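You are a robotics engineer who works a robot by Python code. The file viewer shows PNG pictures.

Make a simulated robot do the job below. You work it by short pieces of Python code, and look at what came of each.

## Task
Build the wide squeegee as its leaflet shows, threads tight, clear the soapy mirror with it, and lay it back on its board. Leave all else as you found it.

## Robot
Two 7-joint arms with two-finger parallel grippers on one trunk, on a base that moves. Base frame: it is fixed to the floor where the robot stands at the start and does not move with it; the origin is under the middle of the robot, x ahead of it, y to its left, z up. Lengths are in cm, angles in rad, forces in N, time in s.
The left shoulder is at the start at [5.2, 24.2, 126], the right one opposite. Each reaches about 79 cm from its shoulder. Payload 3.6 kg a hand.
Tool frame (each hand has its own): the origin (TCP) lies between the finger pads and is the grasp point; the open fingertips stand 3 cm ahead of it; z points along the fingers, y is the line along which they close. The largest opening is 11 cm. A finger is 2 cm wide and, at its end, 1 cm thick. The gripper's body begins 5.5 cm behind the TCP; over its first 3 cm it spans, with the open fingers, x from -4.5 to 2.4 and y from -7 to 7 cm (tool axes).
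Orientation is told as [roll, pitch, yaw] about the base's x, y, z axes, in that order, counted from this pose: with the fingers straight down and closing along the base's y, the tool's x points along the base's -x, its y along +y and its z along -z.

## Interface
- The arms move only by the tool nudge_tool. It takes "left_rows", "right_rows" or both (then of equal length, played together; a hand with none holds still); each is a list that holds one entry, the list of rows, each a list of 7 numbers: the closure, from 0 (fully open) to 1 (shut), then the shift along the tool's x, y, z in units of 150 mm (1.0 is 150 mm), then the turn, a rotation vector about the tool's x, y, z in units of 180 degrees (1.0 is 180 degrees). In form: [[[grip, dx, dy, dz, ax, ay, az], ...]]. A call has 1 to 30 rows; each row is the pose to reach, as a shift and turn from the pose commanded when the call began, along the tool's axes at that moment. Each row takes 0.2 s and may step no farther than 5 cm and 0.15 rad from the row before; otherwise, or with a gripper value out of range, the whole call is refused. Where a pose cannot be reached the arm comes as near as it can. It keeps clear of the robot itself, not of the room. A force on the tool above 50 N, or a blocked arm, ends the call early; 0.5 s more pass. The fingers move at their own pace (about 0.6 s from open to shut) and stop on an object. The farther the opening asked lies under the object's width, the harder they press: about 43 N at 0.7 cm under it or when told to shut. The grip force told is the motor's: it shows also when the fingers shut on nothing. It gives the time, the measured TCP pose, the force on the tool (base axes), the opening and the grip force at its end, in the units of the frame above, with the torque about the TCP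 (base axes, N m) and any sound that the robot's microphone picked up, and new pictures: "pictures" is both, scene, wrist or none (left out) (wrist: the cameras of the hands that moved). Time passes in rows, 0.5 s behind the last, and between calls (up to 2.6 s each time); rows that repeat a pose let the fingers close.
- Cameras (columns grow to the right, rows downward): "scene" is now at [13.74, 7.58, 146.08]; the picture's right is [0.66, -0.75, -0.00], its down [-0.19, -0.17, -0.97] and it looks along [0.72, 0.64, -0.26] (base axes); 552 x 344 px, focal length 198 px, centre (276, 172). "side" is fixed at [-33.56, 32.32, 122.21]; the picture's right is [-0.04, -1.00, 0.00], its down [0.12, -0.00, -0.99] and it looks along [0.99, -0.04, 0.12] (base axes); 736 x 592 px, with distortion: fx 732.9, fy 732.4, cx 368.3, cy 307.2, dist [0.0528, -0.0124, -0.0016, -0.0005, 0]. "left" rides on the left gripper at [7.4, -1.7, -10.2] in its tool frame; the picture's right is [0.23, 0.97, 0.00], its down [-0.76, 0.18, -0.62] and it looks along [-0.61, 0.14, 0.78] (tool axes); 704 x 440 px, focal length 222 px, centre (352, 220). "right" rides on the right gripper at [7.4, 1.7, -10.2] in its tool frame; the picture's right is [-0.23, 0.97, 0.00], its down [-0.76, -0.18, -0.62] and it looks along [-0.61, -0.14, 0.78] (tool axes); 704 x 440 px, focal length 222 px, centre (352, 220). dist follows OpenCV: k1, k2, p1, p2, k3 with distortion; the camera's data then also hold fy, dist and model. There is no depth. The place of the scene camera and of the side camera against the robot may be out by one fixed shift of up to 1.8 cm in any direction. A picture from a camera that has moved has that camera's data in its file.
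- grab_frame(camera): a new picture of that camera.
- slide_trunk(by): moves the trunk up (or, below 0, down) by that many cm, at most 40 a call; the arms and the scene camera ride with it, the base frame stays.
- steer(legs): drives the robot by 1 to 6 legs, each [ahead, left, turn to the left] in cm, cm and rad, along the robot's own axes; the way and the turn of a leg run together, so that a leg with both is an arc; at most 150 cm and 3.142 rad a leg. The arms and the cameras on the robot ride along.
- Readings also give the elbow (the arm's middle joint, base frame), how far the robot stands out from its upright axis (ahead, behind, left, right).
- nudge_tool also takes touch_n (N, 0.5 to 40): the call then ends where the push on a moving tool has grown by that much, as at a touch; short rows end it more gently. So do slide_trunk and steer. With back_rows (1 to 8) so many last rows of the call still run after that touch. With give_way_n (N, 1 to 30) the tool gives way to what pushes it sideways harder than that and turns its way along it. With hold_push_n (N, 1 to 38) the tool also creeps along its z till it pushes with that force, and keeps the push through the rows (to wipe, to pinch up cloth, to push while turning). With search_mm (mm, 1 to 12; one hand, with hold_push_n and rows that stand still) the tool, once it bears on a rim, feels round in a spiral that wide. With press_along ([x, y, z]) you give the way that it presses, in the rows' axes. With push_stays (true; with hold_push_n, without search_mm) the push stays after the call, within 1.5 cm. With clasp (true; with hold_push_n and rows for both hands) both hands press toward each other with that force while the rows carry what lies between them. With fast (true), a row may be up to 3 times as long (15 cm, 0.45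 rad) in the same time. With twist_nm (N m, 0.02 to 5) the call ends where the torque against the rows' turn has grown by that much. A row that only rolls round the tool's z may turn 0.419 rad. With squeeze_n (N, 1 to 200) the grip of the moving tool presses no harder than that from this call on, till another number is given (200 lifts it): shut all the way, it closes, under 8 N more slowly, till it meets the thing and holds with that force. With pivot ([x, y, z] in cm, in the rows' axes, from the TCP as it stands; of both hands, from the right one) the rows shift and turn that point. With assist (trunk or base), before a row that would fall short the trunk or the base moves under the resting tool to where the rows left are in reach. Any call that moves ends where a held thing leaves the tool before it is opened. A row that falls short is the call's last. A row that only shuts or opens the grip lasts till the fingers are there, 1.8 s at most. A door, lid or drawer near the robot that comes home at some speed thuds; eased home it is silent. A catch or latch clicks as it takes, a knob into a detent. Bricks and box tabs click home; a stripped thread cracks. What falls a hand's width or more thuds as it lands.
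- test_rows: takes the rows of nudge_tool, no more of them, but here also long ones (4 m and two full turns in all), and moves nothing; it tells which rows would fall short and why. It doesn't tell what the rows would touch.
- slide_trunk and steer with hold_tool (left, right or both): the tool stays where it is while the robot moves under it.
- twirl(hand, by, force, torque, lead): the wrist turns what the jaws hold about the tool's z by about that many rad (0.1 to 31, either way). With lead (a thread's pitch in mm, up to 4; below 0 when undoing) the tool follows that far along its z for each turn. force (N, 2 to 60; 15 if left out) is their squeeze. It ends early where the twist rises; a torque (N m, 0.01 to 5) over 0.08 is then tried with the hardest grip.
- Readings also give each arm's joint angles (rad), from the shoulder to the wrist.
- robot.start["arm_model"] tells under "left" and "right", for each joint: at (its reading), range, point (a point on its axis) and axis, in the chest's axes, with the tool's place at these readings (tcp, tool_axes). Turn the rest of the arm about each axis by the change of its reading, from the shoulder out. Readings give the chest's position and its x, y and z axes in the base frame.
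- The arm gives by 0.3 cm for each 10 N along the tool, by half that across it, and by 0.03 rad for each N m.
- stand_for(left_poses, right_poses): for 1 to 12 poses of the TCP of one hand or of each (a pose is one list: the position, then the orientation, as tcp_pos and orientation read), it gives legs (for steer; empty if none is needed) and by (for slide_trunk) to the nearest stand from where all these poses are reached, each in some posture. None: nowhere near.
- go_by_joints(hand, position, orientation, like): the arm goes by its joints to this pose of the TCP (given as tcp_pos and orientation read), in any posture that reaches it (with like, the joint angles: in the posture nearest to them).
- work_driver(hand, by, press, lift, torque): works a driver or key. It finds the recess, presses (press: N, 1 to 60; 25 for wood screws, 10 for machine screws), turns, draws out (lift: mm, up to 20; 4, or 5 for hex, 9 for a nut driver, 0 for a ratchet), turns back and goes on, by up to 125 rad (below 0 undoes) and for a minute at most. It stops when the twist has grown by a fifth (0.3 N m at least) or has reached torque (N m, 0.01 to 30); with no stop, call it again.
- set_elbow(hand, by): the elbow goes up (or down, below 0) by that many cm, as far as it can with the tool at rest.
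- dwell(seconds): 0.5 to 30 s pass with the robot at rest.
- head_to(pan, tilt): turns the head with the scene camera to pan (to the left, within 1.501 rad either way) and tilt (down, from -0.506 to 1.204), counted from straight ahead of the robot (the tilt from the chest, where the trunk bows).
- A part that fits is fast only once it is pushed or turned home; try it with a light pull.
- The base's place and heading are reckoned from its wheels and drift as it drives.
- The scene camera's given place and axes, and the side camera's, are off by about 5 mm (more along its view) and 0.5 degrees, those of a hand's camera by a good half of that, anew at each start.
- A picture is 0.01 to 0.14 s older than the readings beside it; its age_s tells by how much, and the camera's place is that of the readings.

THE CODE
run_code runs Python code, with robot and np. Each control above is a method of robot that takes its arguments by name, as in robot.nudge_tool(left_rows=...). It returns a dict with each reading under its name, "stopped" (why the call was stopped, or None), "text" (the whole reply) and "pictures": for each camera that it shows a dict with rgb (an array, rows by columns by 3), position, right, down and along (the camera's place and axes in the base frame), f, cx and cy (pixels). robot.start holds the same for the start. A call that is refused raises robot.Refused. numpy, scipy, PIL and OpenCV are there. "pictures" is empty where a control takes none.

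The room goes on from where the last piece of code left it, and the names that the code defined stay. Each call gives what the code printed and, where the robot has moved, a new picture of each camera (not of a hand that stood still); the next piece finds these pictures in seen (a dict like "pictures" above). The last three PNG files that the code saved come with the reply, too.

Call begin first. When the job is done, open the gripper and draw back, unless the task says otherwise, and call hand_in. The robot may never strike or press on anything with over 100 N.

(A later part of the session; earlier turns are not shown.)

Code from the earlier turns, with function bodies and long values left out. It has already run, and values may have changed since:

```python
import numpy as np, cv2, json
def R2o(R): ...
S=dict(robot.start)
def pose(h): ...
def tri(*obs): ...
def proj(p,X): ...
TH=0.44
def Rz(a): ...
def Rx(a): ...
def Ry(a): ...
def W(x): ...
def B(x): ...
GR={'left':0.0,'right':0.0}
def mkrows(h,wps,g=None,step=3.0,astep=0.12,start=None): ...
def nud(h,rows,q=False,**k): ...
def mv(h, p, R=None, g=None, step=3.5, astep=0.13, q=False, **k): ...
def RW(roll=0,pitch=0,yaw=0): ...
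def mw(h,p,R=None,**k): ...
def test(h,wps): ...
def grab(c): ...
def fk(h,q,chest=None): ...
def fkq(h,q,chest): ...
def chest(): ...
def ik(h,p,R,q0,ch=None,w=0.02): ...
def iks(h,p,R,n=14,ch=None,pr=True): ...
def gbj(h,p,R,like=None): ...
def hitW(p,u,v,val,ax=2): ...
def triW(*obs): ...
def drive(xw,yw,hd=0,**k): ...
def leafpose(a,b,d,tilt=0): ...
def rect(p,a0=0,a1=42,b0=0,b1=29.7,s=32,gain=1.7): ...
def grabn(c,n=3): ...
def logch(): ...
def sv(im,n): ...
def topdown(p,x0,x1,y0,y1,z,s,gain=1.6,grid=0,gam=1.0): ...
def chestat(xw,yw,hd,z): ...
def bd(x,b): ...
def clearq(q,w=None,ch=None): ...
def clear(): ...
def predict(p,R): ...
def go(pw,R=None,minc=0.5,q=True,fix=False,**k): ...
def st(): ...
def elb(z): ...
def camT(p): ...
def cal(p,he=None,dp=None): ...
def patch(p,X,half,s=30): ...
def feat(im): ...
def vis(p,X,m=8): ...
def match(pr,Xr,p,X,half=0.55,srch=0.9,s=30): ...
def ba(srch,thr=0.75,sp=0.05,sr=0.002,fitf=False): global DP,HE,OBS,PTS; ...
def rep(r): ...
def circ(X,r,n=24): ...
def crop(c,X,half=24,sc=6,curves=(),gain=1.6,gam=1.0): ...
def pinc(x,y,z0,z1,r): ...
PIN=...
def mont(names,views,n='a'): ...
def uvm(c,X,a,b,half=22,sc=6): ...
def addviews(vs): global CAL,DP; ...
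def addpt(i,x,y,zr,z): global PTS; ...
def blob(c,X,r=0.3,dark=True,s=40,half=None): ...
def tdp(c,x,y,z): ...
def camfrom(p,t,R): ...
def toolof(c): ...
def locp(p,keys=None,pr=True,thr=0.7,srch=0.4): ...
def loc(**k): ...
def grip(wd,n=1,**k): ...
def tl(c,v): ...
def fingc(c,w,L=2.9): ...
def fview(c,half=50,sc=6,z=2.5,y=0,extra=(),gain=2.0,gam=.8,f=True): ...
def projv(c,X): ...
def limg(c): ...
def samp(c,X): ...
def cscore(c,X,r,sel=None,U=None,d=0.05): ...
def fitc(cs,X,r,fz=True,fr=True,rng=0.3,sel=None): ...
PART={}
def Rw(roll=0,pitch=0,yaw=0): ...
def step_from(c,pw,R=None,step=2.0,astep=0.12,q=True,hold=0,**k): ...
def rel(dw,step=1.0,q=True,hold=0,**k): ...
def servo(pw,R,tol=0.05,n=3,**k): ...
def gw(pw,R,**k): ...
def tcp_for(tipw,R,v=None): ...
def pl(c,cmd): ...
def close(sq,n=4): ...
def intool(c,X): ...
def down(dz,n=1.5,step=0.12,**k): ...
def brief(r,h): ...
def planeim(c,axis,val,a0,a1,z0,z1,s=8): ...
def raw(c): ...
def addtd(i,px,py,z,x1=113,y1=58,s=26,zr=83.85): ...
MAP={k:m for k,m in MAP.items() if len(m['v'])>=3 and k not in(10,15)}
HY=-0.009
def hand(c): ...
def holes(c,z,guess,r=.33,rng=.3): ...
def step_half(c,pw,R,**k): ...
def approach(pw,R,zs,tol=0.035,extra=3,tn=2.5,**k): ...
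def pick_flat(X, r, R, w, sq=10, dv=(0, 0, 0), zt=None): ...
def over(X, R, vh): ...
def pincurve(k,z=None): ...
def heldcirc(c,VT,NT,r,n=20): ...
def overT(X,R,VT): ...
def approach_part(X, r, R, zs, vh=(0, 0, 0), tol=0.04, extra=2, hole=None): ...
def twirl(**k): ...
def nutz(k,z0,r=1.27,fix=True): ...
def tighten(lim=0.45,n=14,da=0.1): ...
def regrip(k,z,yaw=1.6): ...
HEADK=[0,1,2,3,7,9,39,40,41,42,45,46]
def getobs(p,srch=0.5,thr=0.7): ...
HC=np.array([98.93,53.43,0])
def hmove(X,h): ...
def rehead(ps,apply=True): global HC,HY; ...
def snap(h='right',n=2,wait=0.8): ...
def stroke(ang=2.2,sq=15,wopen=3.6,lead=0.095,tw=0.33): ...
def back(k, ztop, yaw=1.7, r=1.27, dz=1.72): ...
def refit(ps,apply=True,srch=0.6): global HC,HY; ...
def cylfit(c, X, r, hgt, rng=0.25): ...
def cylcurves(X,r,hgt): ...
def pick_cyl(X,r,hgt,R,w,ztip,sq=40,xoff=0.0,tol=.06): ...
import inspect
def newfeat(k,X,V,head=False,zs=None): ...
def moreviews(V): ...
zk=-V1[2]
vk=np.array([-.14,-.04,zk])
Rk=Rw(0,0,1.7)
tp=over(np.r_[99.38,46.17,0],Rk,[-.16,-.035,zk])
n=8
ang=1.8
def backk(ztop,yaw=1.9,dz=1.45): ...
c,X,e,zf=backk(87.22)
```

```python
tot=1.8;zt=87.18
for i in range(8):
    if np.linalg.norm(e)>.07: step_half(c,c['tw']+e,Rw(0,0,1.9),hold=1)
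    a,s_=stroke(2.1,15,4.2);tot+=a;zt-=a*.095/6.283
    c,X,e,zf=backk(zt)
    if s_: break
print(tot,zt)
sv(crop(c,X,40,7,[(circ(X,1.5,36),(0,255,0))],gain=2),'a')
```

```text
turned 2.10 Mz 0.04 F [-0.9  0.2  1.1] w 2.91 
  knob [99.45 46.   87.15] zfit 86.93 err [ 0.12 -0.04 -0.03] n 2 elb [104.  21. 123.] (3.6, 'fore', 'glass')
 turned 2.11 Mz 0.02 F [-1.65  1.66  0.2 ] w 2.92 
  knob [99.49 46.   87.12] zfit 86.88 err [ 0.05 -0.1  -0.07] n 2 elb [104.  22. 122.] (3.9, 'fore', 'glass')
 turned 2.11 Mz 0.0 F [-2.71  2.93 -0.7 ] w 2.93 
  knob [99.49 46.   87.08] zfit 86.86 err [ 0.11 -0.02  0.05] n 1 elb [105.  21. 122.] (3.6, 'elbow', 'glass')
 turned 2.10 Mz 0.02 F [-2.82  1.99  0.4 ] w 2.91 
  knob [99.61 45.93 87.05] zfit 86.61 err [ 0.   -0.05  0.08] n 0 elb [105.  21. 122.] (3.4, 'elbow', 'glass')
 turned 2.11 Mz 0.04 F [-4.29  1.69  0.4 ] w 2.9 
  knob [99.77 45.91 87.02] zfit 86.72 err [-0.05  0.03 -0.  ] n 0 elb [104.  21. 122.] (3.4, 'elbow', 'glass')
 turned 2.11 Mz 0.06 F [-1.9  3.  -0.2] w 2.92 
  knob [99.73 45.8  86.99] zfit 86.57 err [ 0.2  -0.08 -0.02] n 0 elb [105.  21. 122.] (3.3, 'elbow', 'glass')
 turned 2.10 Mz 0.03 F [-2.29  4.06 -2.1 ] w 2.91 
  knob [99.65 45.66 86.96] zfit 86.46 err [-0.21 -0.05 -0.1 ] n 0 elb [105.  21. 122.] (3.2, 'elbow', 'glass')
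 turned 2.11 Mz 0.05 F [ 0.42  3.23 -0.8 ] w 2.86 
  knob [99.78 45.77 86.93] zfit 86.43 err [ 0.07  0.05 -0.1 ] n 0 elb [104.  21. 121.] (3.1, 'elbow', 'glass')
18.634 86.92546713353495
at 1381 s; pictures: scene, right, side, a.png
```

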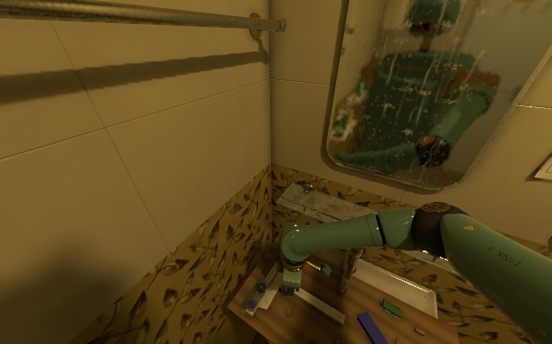

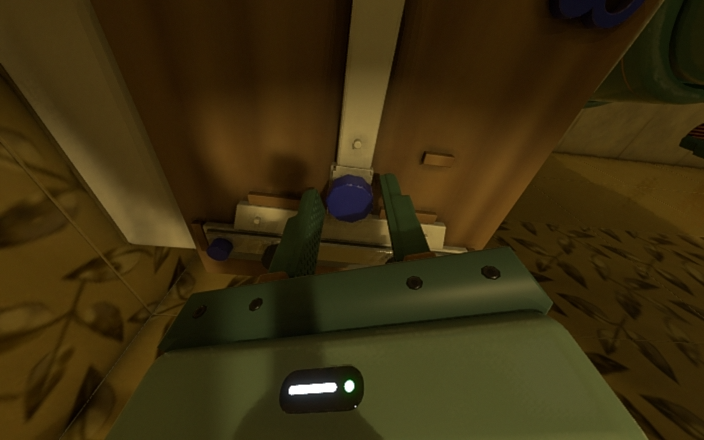

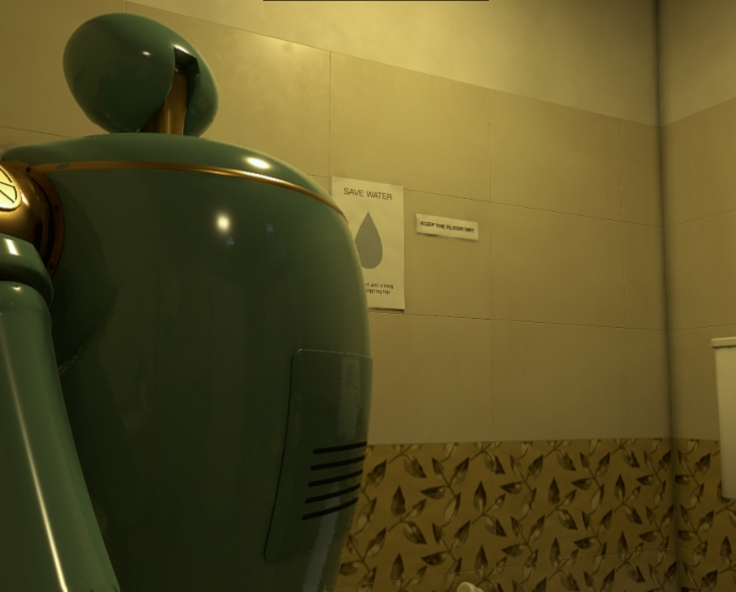

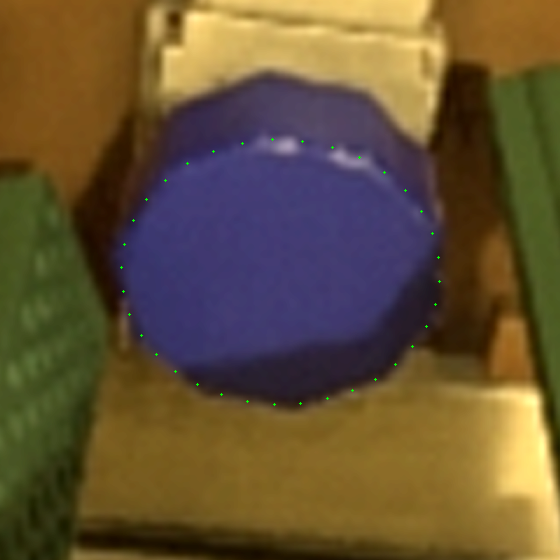

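```python
rel([0,0,3],step=1.0);grip(6,3);elb(125)
V=[]
for p in ([99.6,49.5,91.5],[96.5,47,91.5],[102.5,47,91.5]):
    gw(p,Rw(0,0,1.6));V.append(snap())
refit(V,srch=1.0);refit(V)
V=[locp(p) for p in V]
print(PIN['sk'],fitc(V,PIN['sk'][:2]+[86.8],1.5,rng=.24))
ex=[pincurve(k) for k in ('pk','g1','g2','g3','g4')]
sv(np.hstack([crop(c,[99.7,45.8,86],36,5,ex,gain=1.8) for c in V]),'a')
```

```text
head [ 0.518 -0.328 -0.012] board [ 0.652 -0.262 -0.014] [10, 8, 12] [[0.08, -0.01, -0.1], [-0.03, 0.02, 0.07], [-0.05, -0.01, 0.0]]
head [-0.016 -0.019  0.   ] board [-0.013 -0.016  0.   ] [10, 8, 12] [[0.07, -0.01, -0.09], [-0.03, 0.02, 0.07], [-0.04, -0.01, 0.0]]
loc [99.6  49.38 91.51] [0.004 0.004 1.604] read [99.55 49.32 91.6 ] n 9 / 10 med 0.25
loc [96.58 47.07 91.27] [-0.005 -0.001  1.603] read [96.53 47.06 91.19] n 8 / 8 med 0.3
loc [102.54  47.01  91.74] [-0.002  0.     1.596] read [102.56  46.99  91.71] n 10 / 12 med 0.4
[99.78599868987001, 45.805992016756676, 83.85, np.float64(86.26), 0.25] (array([99.806, 45.749, 86.865]), np.float64(1.564883151116104))
at 1389 s; pictures: scene, right, side, a.png
```

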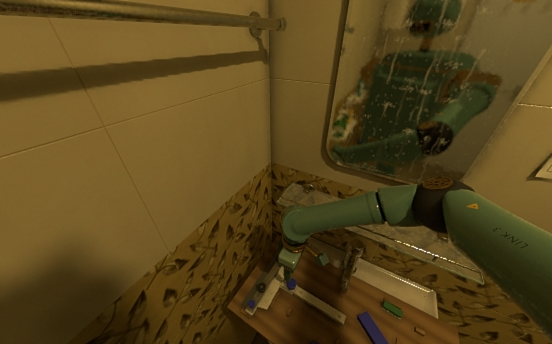

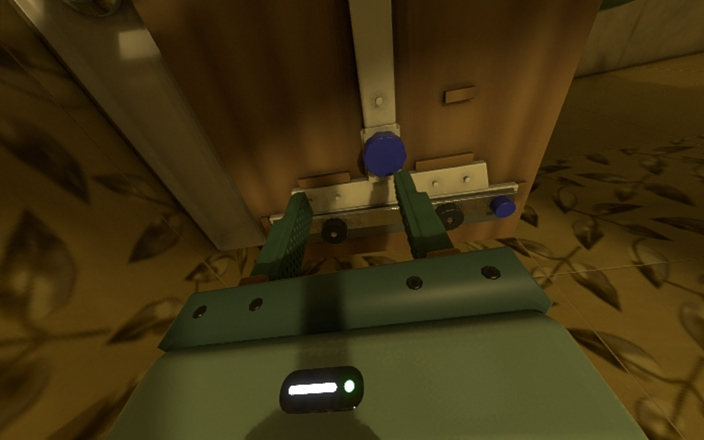

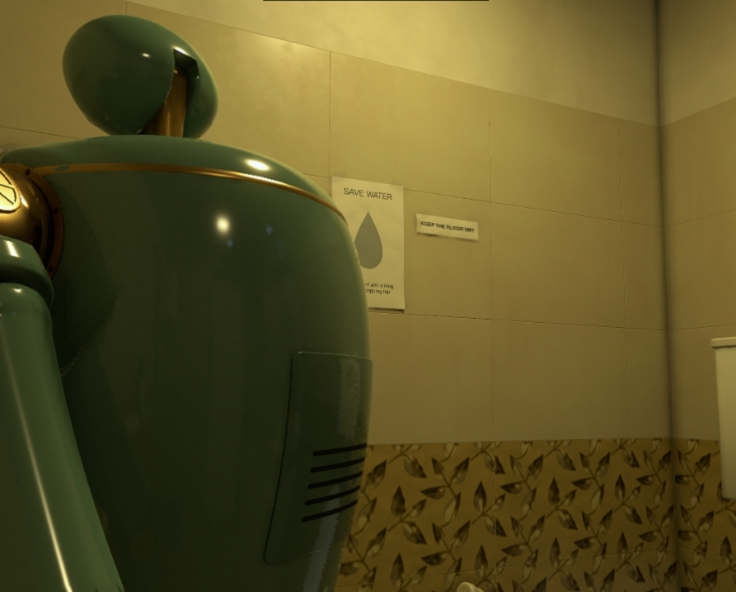

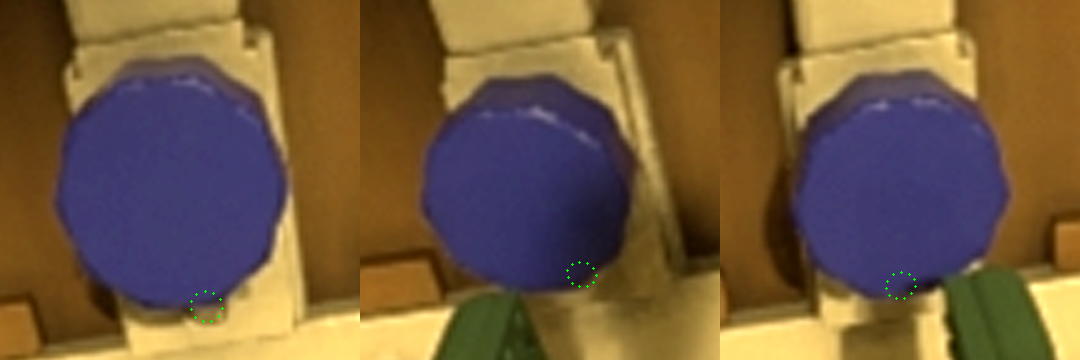

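```python
zt=86.87;R19=Rw(0,0,1.9);off=0.07*np.array([np.cos(1.9),np.sin(1.9),0])
grip(4.2,3);gw(np.r_[PIN['sk'][:2],90.6],R19)
c=approach(PIN['sk'][:2],R19,[89.5,88.35],tol=.1,extra=1)
c,X,e,zf=backk(zt)
for i in range(4):
    e=e+off
    if np.linalg.norm(e)>.06: step_half(c,c['tw']+e,R19,hold=1)
    a,s_=stroke(2.1,15,4.2,tw=.25);tot+=a;zt-=a*.095/6.283
    c,X,e,zf=backk(zt)
    if s_: break
print(tot,zt)
sv(crop(c,X,40,7,[(circ(X,1.5,36),(0,255,0))],gain=2),'a')
```

```text
z 89.55 err [-0.089  0.016] [ 0.004 -0.006 -0.004] n 5 F [-0.01  0.22 -0.5 ]
 z 88.31 err [-0.068  0.036] [ 0.001  0.001 -0.004] n 2 F [ 0.08 -1.47  0.6 ]
  knob [99.82 45.74 86.87] zfit 86.77 err [ 0.03 -0.    0.08] n 3 elb [105.  22. 123.] (3.5, 'fore', 'glass')
 turned 2.11 Mz -0.02 F [0.3  0.63 0.9 ] w 2.89 
  knob [99.87 45.74 86.84] zfit 86.74 err [-0.03 -0.18  0.02] n 2 elb [105.  22. 123.] (3.6, 'fore', 'glass')
 turned 2.10 Mz 0.02 F [-0.27  1.78 -0.5 ] w 2.93 
  knob [99.84 45.74 86.81] zfit 86.71 err [ 0.1  -0.04 -0.13] n 3 elb [105.  22. 123.] (3.7, 'fore', 'glass')
 turned 2.09 Mz 0.16 F [-0.81  2.26  1.  ] w 2.87 
  knob [100.    45.83  86.77] zfit 86.77 err [ 0.08 -0.07  0.08] n 1 elb [105.  22. 123.] (3.4, 'fore', 'glass')
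 turned 2.11 Mz 0.17 F [-1.46  3.23 -0.4 ] w 2.88 
  knob [99.99 45.79 86.74] zfit 86.68 err [ 0.08  0.05 -0.02] n 1 elb [105.  22. 123.] (3.4, 'fore', 'glass')
27.037000000000003 86.74294524908485
at 1432 s; pictures: scene, right, side, a.png
```

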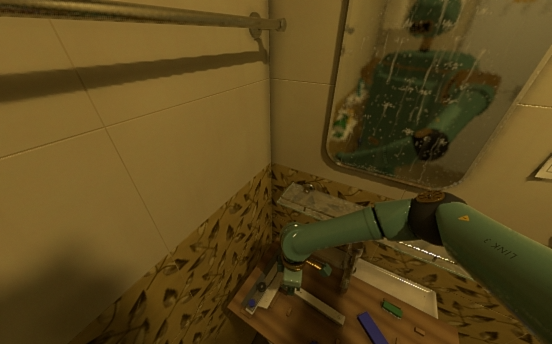

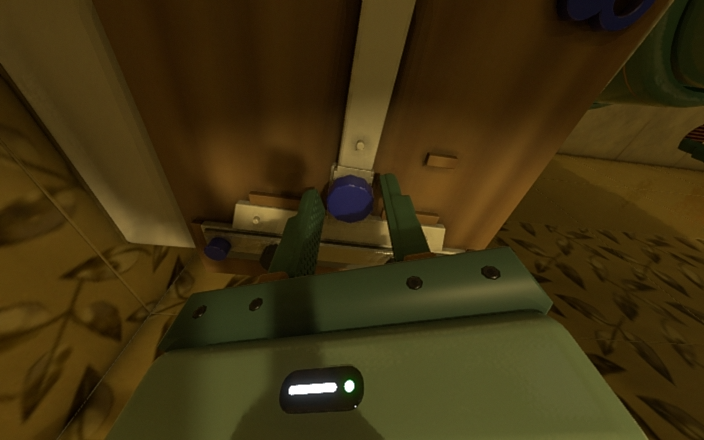

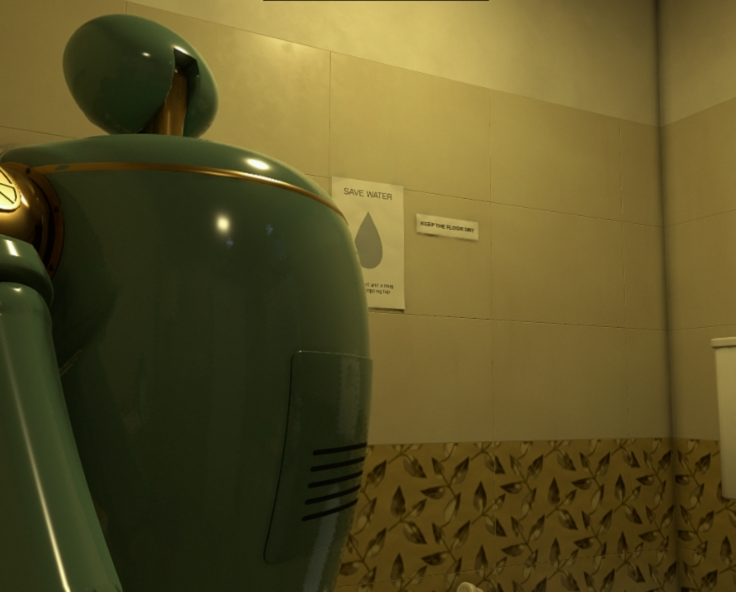

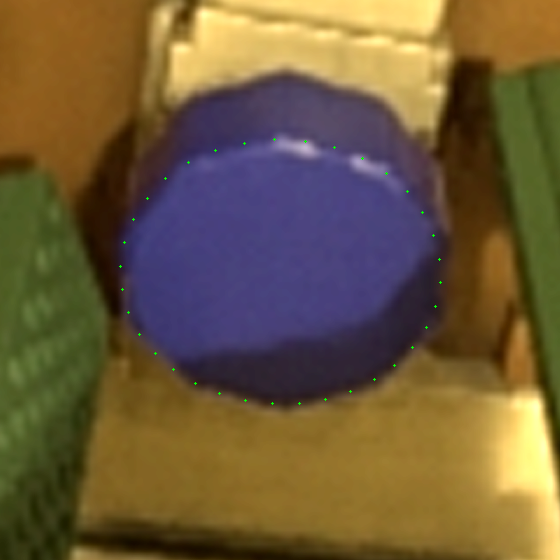

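```python
e=e+off
if np.linalg.norm(e)>.06: step_half(c,c['tw']+e,R19,hold=1)
c0=loc()
out=tighten(lim=0.5,n=16,da=0.1)
st()
```

```text
loc [99.87 45.88 88.24] [-0.002  0.005  1.898] read [99.91 45.86 88.18] n 1 / 2 med 1.1500000000000001
closed w 2.91 ff 43.2 F [-0.97 -0.65  1.4 ] None
m0 -0.01 [(0.09, 0.12), (0.19, 0.14), (0.29, 0.15), (0.4, 0.21), (0.5, 0.19), (0.6, 0.21), (0.7, 0.21), (0.79, 0.21), (0.89, 0.24), (0.99, 0.23), (1.09, 0.23), (1.19, 0.21), (1.29, 0.18), (1.4, 0.14), (1.49, 0.23), (1.59, 0.23)] F [-0.83 -1.05  1.7 ]
tcp [99.89 45.91 88.18] [-0.001 -0.002  0.307] F [-0.83 -1.05  1.7 ] w 2.8 elb [104.79  22.33 123.73] q [ 1.31  0.41 -2.01  1.44  1.63 -1.17  1.91] (3.6, 'fore', 'glass')
at 1454 s; pictures: scene, right, side
```

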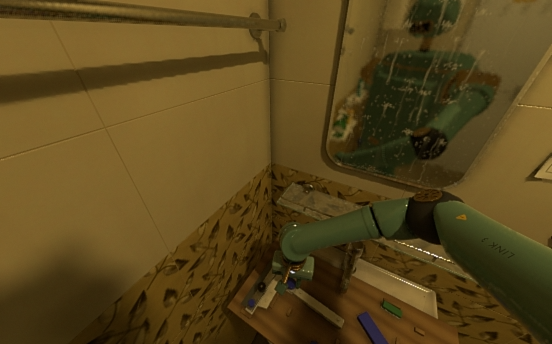

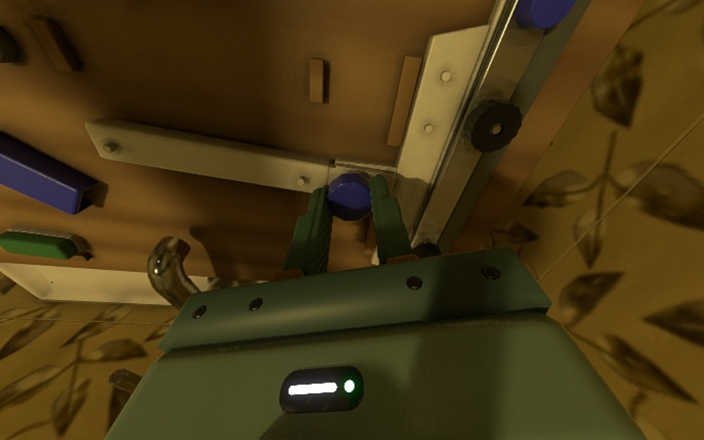

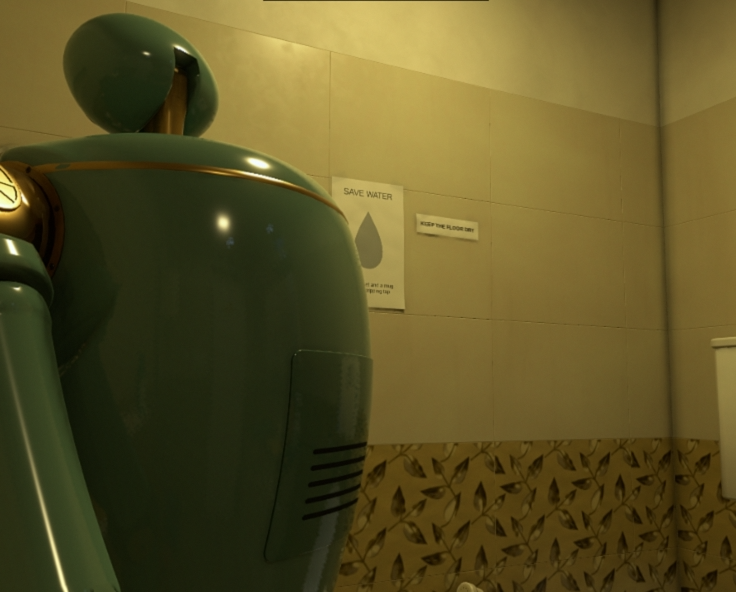

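```python
tot+=1.6;zt-=.025
grip(4.2,4);c,X,e,zf=backk(zt)
sv(c['rgb'],'a')
e=e+off*.7
if np.linalg.norm(e)>.06: step_half(c,c['tw']+e,R19,hold=1)
out=tighten(lim=0.48,n=18,da=0.1)
st()
```

```text
knob [99.94 45.85 86.72] zfit 86.76 err [-0.03 -0.02 -0.04] n 1 elb [105.  22. 123.] (3.6, 'fore', 'glass')
closed w 2.81 ff 42.7 F [-0.38  1.06  0.9 ] None
m0 -0.01 [(0.1, 0.25), (0.2, 0.23), (0.3, 0.28), (0.4, 0.28), (0.49, 0.29), (0.6, 0.24), (0.7, 0.22), (0.8, 0.29), (0.9, 0.29), (1.0, 0.24), (1.1, 0.22), (1.2, 0.15), (1.3, 0.23), (1.4, 0.27), (1.49, 0.31), (1.6, 0.22), (1.7, 0.22), (1.78, 0.52)] F [ 1.82 -3.18  1.4 ]
tcp [100.    45.94  88.11] [-0.002  0.     0.119] F [ 1.82 -3.18  1.4 ] w 2.85 elb [104.73  22.77 123.88] q [ 1.32  0.4  -2.03  1.45  1.64 -1.15  2.09] (3.5, 'fore', 'glass')
at 1482 s; pictures: scene, right, side, a.png
```

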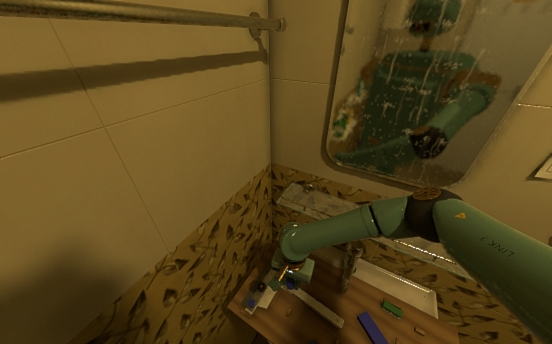

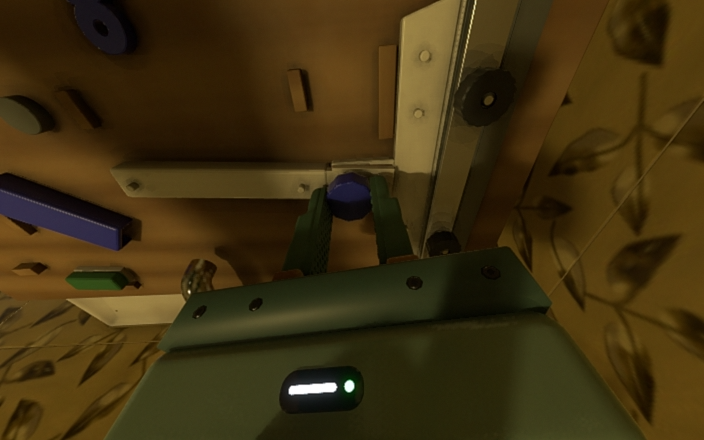

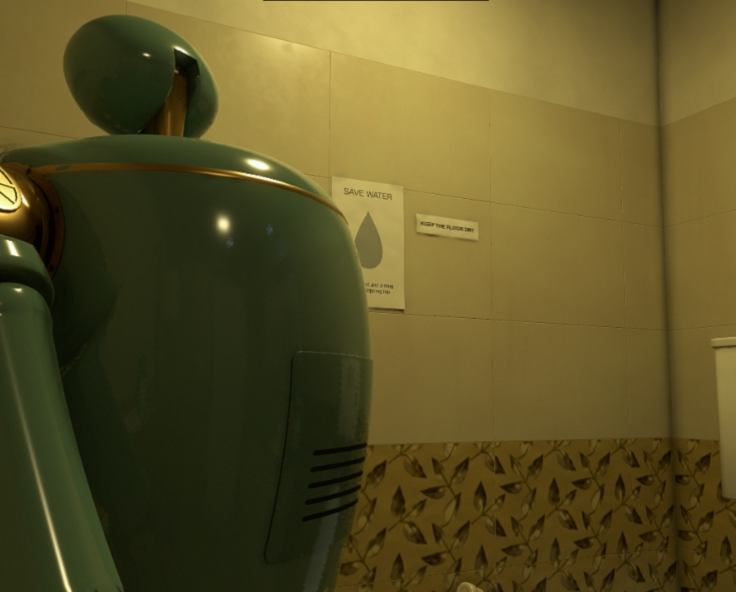

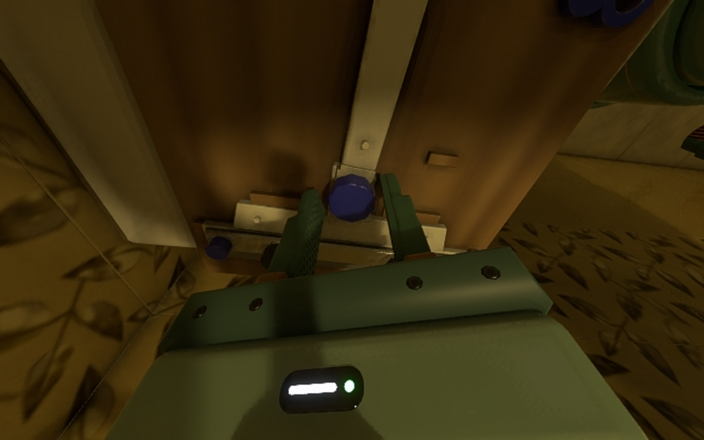

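```python
out=tighten(lim=0.6,n=2,da=0.04)
grip(4.4,4);rel([0,0,3.3],step=1.0);grip(6,3)
gw([99.6,47,91.5],Rw(0,0,1.6));elb(125)
V=[]
for p in ([99.6,49.5,91.5],[96.5,47,91.5],[102.5,47,91.5]):
    gw(p,Rw(0,0,1.6));V.append(snap())
refit(V,srch=1.0);refit(V)
V=[locp(p) for p in V]
print(PIN['sk'],fitc(V,PIN['sk'][:2]+[86.7],1.5,rng=.24),HY)
gw([99,38,96],Rw(0,0,1.6));c=loc()
sv(topdown(c,84,114,8,58,84.3,19,grid=2),'a');V.append(c)
sv(np.hstack([topdown(x,86,113,38,56,84.0,22,grid=2) for x in V[:3]]),'b')
```

```text
closed w 2.85 ff 43.4 F [ 1.99 -2.82  0.8 ] None
m0 0.5 [(0.04, 0.55), (0.09, 0.45)] F [ 1.41 -2.87  4.3 ]
head [ 0.142  0.117 -0.009] board [ 0.029  0.033 -0.   ] [10, 8, 13] [[-0.02, -0.02, 0.01], [0.01, 0.0, -0.04], [0.01, 0.02, -0.08]]
head [-0.009 -0.015  0.   ] board [-0.015 -0.012  0.   ] [10, 7, 10] [[-0.03, -0.02, 0.01], [0.01, 0.01, -0.04], [0.01, 0.01, -0.05]]
loc [99.42 49.38 91.38] [0.001 0.002 1.599] read [99.41 49.4  91.45] n 10 / 10 med 0.4
loc [96.59 46.97 91.29] [0.002 0.002 1.598] read [96.6  46.88 91.34] n 7 / 7 med 0.4
loc [102.37  47.4   91.38] [0.002 0.001 1.599] read [102.37  47.44  91.37] n 9 / 10 med 0.35
[99.85729996731075, 45.91126404918519, 83.85, np.float64(86.26), 0.25] (array([99.859, 45.841, 86.792]), np.float64(1.5619458355815583)) -0.05010584518052719
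loc [98.95 37.89 96.15] [0.002 0.    1.599] read [98.97 37.79 96.12] n 2 / 4 med 0.7
at 1499 s; pictures: scene, right, side, a.png, b.png
```

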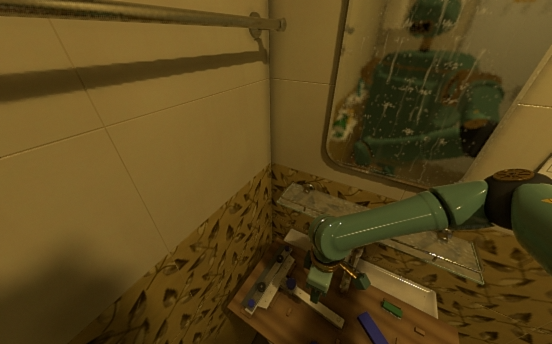

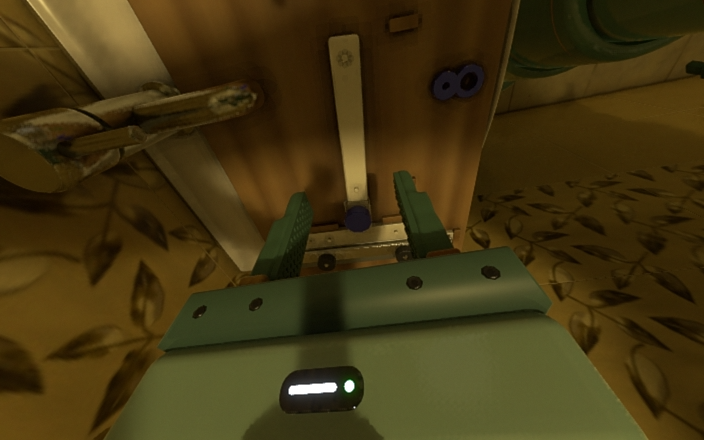

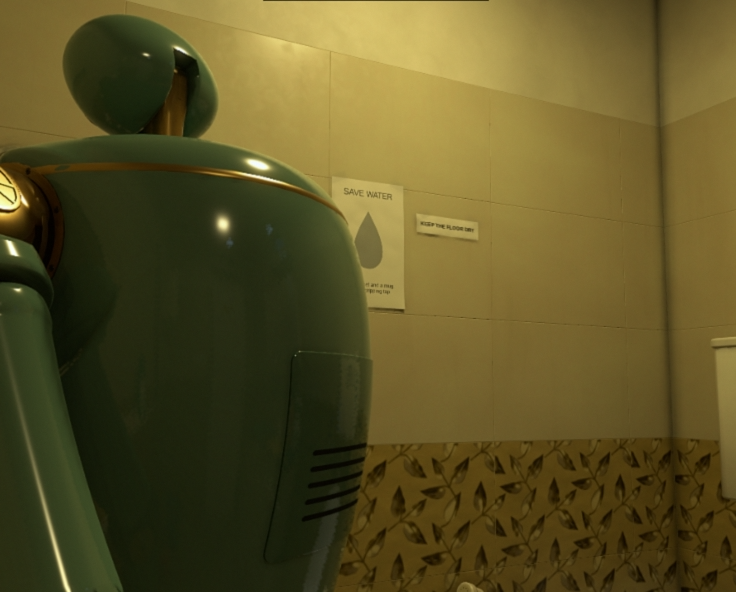

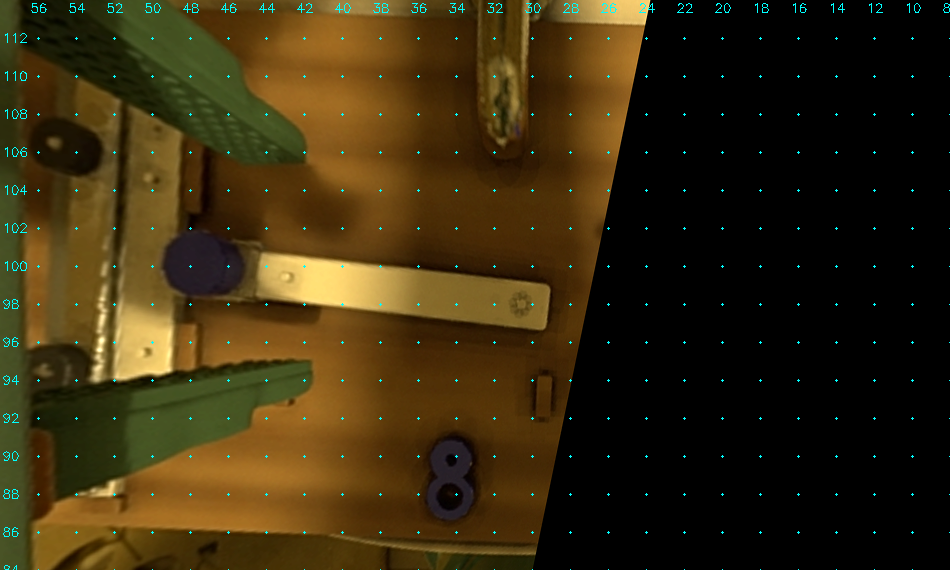

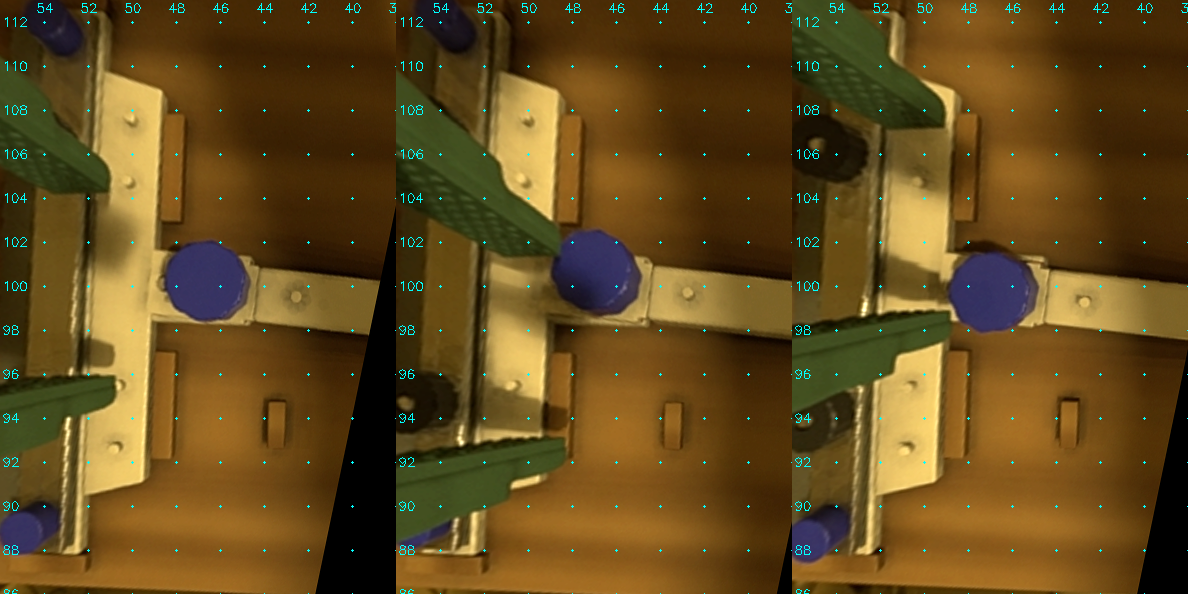

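```python
moreviews(V[:3])
print({k:np.round(v[:2],2) for k,v in PIN.items()})
for x,t in ((104.5,0),(106,0),(106,.04),(106,.08)):
    Rt=Ry(-t)@Rw(0,0,1.52)
    print(x,t,predict(B([x,50,86.9]),Rz(TH)@Rt))
```

```text
views added 10
views added 5
views added 7
{'pn': array([89.65, 53.71]), 'sn': array([94.76, 53.43]), 'sf': array([105.72,  52.89]), 'pf': array([110.79,  52.62]), 'sk': array([99.86, 45.91]), 'pk': array([99.94, 48.15]), 'g1': array([92.7 , 50.68]), 'g2': array([95.49, 50.55]), 'g3': array([104.65,  50.07]), 'g4': array([107.45,  49.92])}
104.5 0 ((0.6, 'fore', 'glass'), np.float64(0.004573074503601338), array([ 1.226,  0.289, -1.886,  1.072,  1.746, -1.207,  0.418]))
106 0 ((-0.8, 'fore', 'glass'), np.float64(0.005280134811131755), array([ 1.221,  0.284, -1.87 ,  1.01 ,  1.771, -1.21 ,  0.353]))
106 0.04 ((0.0, 'fore', 'glass'), np.float64(0.0047962142786451235), array([ 1.23 ,  0.285, -1.892,  1.042,  1.719, -1.201,  0.409]))
106 0.08 ((0.6, 'fore', 'glass'), np.float64(0.004372616581985034), array([ 1.237,  0.284, -1.912,  1.07 ,  1.668, -1.196,  0.466]))
at 1499 s; pictures: none, as the robot has not moved
```

```python
print(MAP[50]['X'],MAP[51]['X'])
bx=MAP[50]['X'];R0w=Rw(0,0,0.3)
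gw([96.3,43.3,92],Rw(0,0,0.9));gw([96.3,43.3,91],R0w);grip(0,5)
c=approach([bx[0]+1.75,bx[1]],R0w,[88.5,87,86.2],tol=.15,extra=0)
sv(c['rgb'],'a');st()
```

```text
[94.648 43.459 83.8  ] [92.71  43.592 83.54 ]
 z 88.41 err [0.092 0.041] [ 0.001 -0.006 -0.005] n 4 F [-0.21 -0.68  0.4 ]
 z 87.09 err [ 0.04  -0.016] [-0.002  0.003  0.004] n 3 F [ 0.95 -0.56  0.2 ]
 z 86.14 err [ 0.002 -0.004] [-0.004  0.003  0.005] n 2 F [ 0.2  -0.76 -0.2 ]
tcp [96.35 43.48 86.04] [ 0.002 -0.004  0.294] F [ 0.2  -0.76 -0.2 ] w 0.01 elb [104.33  21.13 121.59] q [ 1.23  0.44 -2.    1.56  1.48 -1.18  2.06] (3.4, 'elbow', 'glass')
at 1511 s; pictures: scene, right, side, a.png
```

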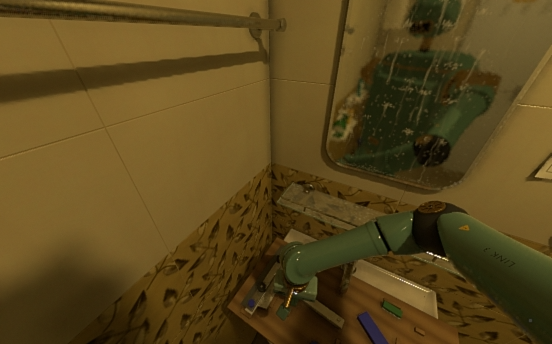

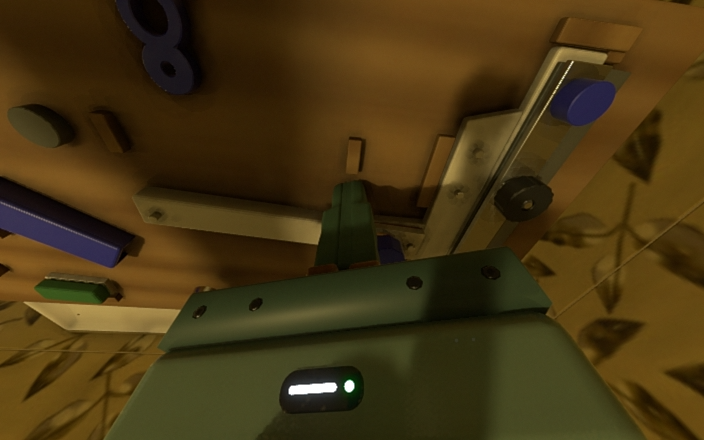

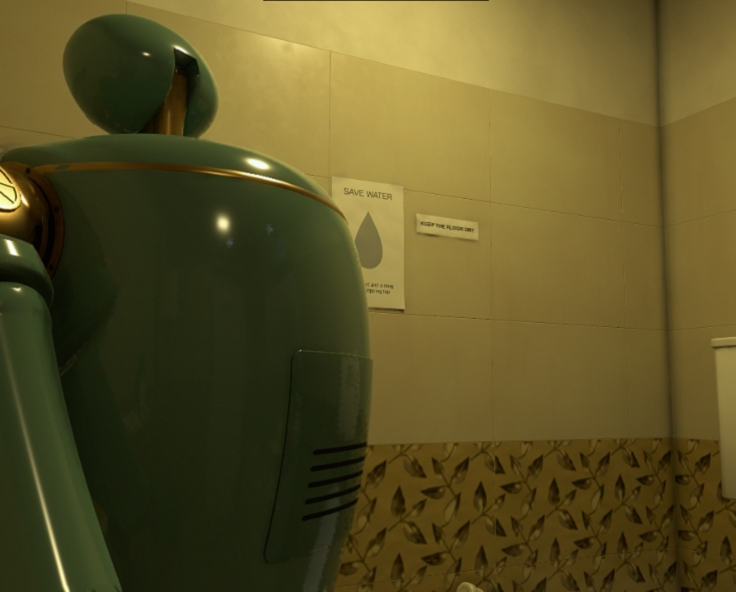

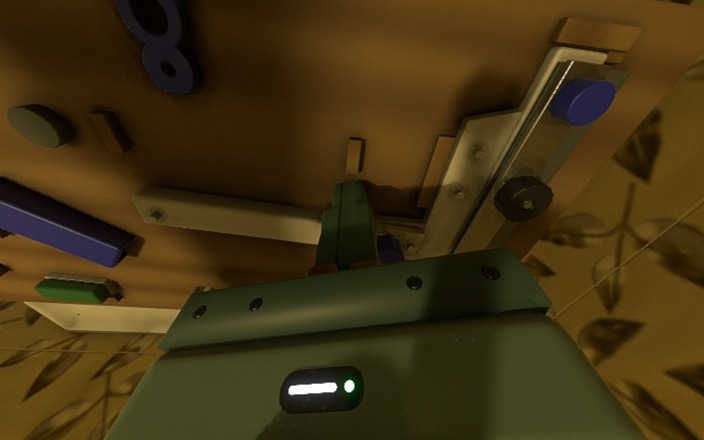

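```python
r=rel([-1.2,0,0],step=.1,touch_n=2,q=False);p0=W(r['right_tcp_pos'])
r=rel([-1.35,0,0],step=.1,touch_n=12,q=False);p1=W(r['right_tcp_pos']);print(p1-p0)
rel([0.6,0,0],step=.3);rel([0,0,5],step=1.0);grip(6,3)
gw([98,47,91.5],Rw(0,0,1.6));elb(125)
V=[]
for p in ([98.3,49.5,91.5],[95.3,47,91.5],[101.3,47,91.5]):
    gw(p,Rw(0,0,1.6));V.append(snap())
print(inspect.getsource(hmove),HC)
def shiftmap(h,b):
    global HC,HY
    for k in MAP: MAP[k]['X']=hmove(MAP[k]['X'],h if k in HEADK else b)
    for k in PIN: PIN[k][:2]=[float(v) for v in hmove(PIN[k][:2]+[0],h)[:2]]
    for k in PART: PART[k]=(hmove(PART[k][0],b),PART[k][1])
    HC=HC+[h[0],h[1],0];HY+=h[2]
d=p1[0]-p0[0];g=np.array([d*1.1,0,-d/40]);shiftmap(g,g)
refit(V,srch=1.0);refit(V)
V=[locp(p) for p in V]
print({k:np.round(v[:2],2) for k,v in PIN.items()},HY)
sv(np.hstack([topdown(x,84,112,38,56,84.0,22,grid=2) for x in V[:3]]),'b')
```

```text
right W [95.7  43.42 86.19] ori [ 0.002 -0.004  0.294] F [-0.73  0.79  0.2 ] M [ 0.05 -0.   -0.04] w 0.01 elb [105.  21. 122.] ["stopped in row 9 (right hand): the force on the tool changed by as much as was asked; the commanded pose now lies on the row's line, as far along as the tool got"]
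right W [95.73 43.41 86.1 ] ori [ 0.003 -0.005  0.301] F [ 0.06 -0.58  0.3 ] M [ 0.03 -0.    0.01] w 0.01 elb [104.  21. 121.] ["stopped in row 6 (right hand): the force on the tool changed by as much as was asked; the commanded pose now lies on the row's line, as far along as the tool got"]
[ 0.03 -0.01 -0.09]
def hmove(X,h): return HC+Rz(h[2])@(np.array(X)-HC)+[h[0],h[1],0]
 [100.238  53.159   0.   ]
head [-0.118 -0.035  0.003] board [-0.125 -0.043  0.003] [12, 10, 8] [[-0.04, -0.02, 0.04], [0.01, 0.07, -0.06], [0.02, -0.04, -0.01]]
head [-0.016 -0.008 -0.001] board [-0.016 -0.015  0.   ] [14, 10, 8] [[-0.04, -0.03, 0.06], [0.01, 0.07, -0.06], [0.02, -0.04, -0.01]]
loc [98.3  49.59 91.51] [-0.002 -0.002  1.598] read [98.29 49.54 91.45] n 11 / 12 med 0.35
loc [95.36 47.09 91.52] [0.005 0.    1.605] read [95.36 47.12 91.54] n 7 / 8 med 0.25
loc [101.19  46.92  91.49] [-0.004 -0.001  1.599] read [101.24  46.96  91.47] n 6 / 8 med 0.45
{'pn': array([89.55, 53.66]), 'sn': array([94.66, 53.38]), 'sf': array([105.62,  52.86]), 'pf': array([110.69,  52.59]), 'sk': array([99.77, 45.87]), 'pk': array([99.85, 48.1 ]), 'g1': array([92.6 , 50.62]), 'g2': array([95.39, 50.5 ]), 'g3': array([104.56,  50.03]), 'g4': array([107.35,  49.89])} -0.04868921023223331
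at 1525 s; pictures: scene, right, side, b.png
```

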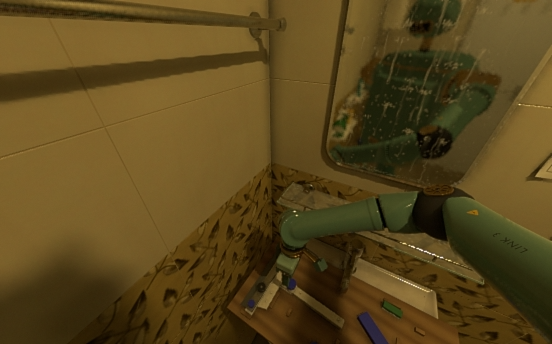

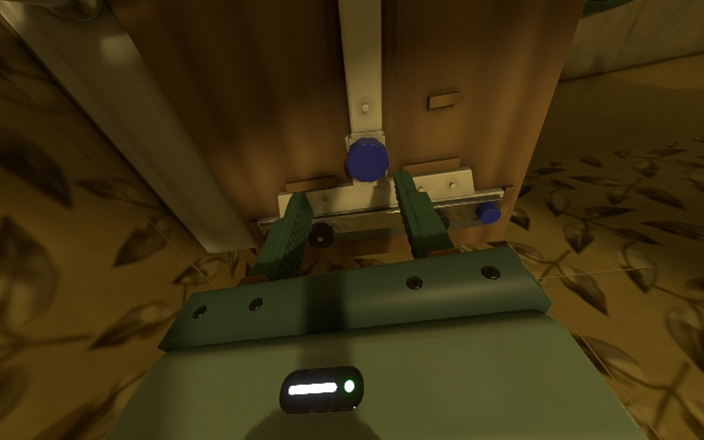

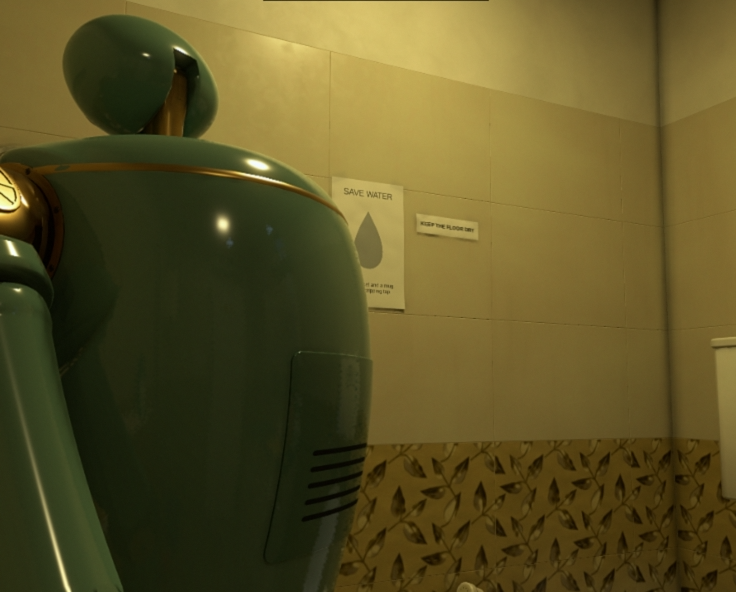

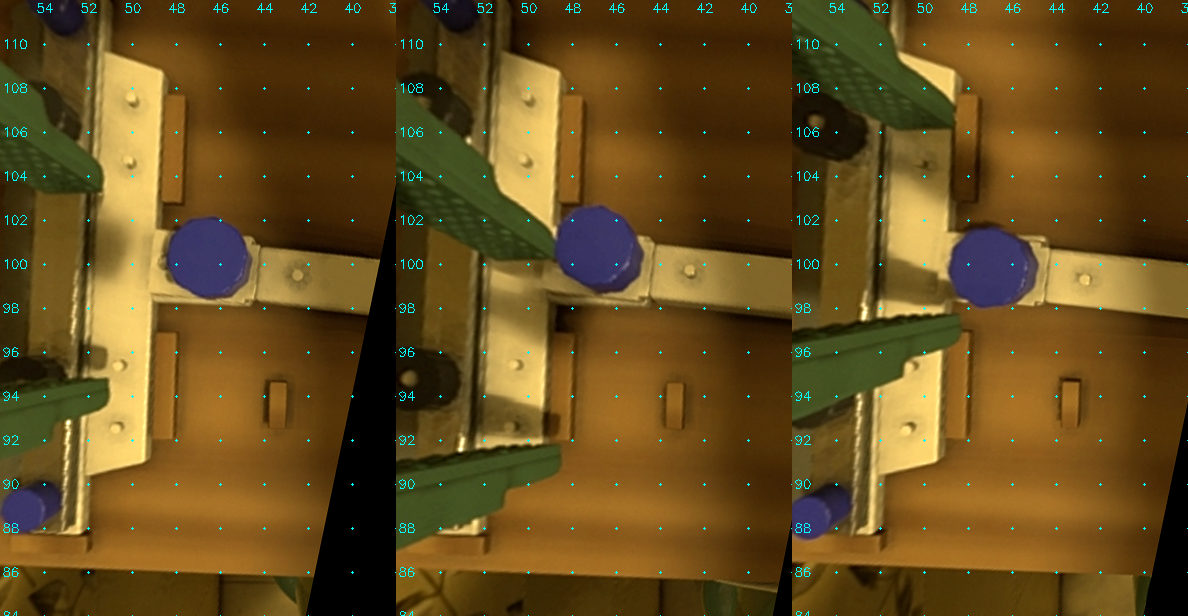

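```python
bx=MAP[50]['X']
gw([96.3,43.3,92],Rw(0,0,0.9));gw([96.3,43.3,91],R0w);grip(0,5)
c=approach([bx[0]+1.6,bx[1]],R0w,[88.5,87,86.2],tol=.15,extra=0)
r=rel([-1.0,0,0],step=.1,touch_n=3,q=False);p0=W(r['right_tcp_pos'])
for i in range(4):
    r=rel([-.4,0,0],step=.1,touch_n=22,q=False);p1=W(r['right_tcp_pos']);print(p1-p0)
    if r['stopped'] or np.linalg.norm(r['right_force'])>22: break
c=loc();sv(c['rgb'],'a')
```

```text
z 88.55 err [-0.077 -0.128] [ 0.004 -0.001 -0.002] n 4 F [-0.24  0.67 -0.3 ]
 z 87.0 err [ 0.001 -0.033] [ 0.003 -0.001 -0.002] n 4 F [ 0.14 -0.18  0.1 ]
 z 86.24 err [-0.01   0.115] [ 0.003 -0.003 -0.001] n 3 F [-0.07 -0.85 -0.5 ]
right W [95.7  43.29 86.24] ori [-0.003  0.002  0.301] F [ 0.82 -0.61  0.1 ] M [-0.02 -0.05 -0.03] w 0.0 elb [105.  21. 121.] ["stopped in row 8 (right hand): the force on the tool changed by as much as was asked; the commanded pose now lies on the row's line, as far along as the tool got"]
right W [95.51 43.32 86.25] ori [ 0.004 -0.008  0.298] F [ 4.92 -0.11  2.4 ] M [ 0.07 -0.11 -0.02] w 0.0 elb [104.  20. 121.] []
[-0.19  0.03  0.01]
right W [95.24 43.23 86.31] ori [ 0.003 -0.01   0.298] F [5.18 0.44 1.3 ] M [-0.01 -0.09 -0.03] w 0.0 elb [104.  20. 121.] []
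[-0.46 -0.06  0.07]
right W [94.86 43.39 86.3 ] ori [ 0.002 -0.012  0.299] F [ 6.31 -0.21  4.9 ] M [ 0.03 -0.1  -0.03] w 0.0 elb [104.  21. 121.] []
[-0.84  0.1   0.06]
right W [94.36 43.26 86.23] ori [ 0.002 -0.009  0.297] F [ 5.33 -0.41  1.7 ] M [ 0.   -0.11  0.02] w 0.0 elb [104.  21. 121.] []
[-1.34 -0.03 -0.01]
loc [94.39 43.25 86.26] [ 0.003 -0.009  0.297] read [94.36 43.26 86.23] n 0 / 0 med None
at 1544 s; pictures: scene, right, side, a.png
```

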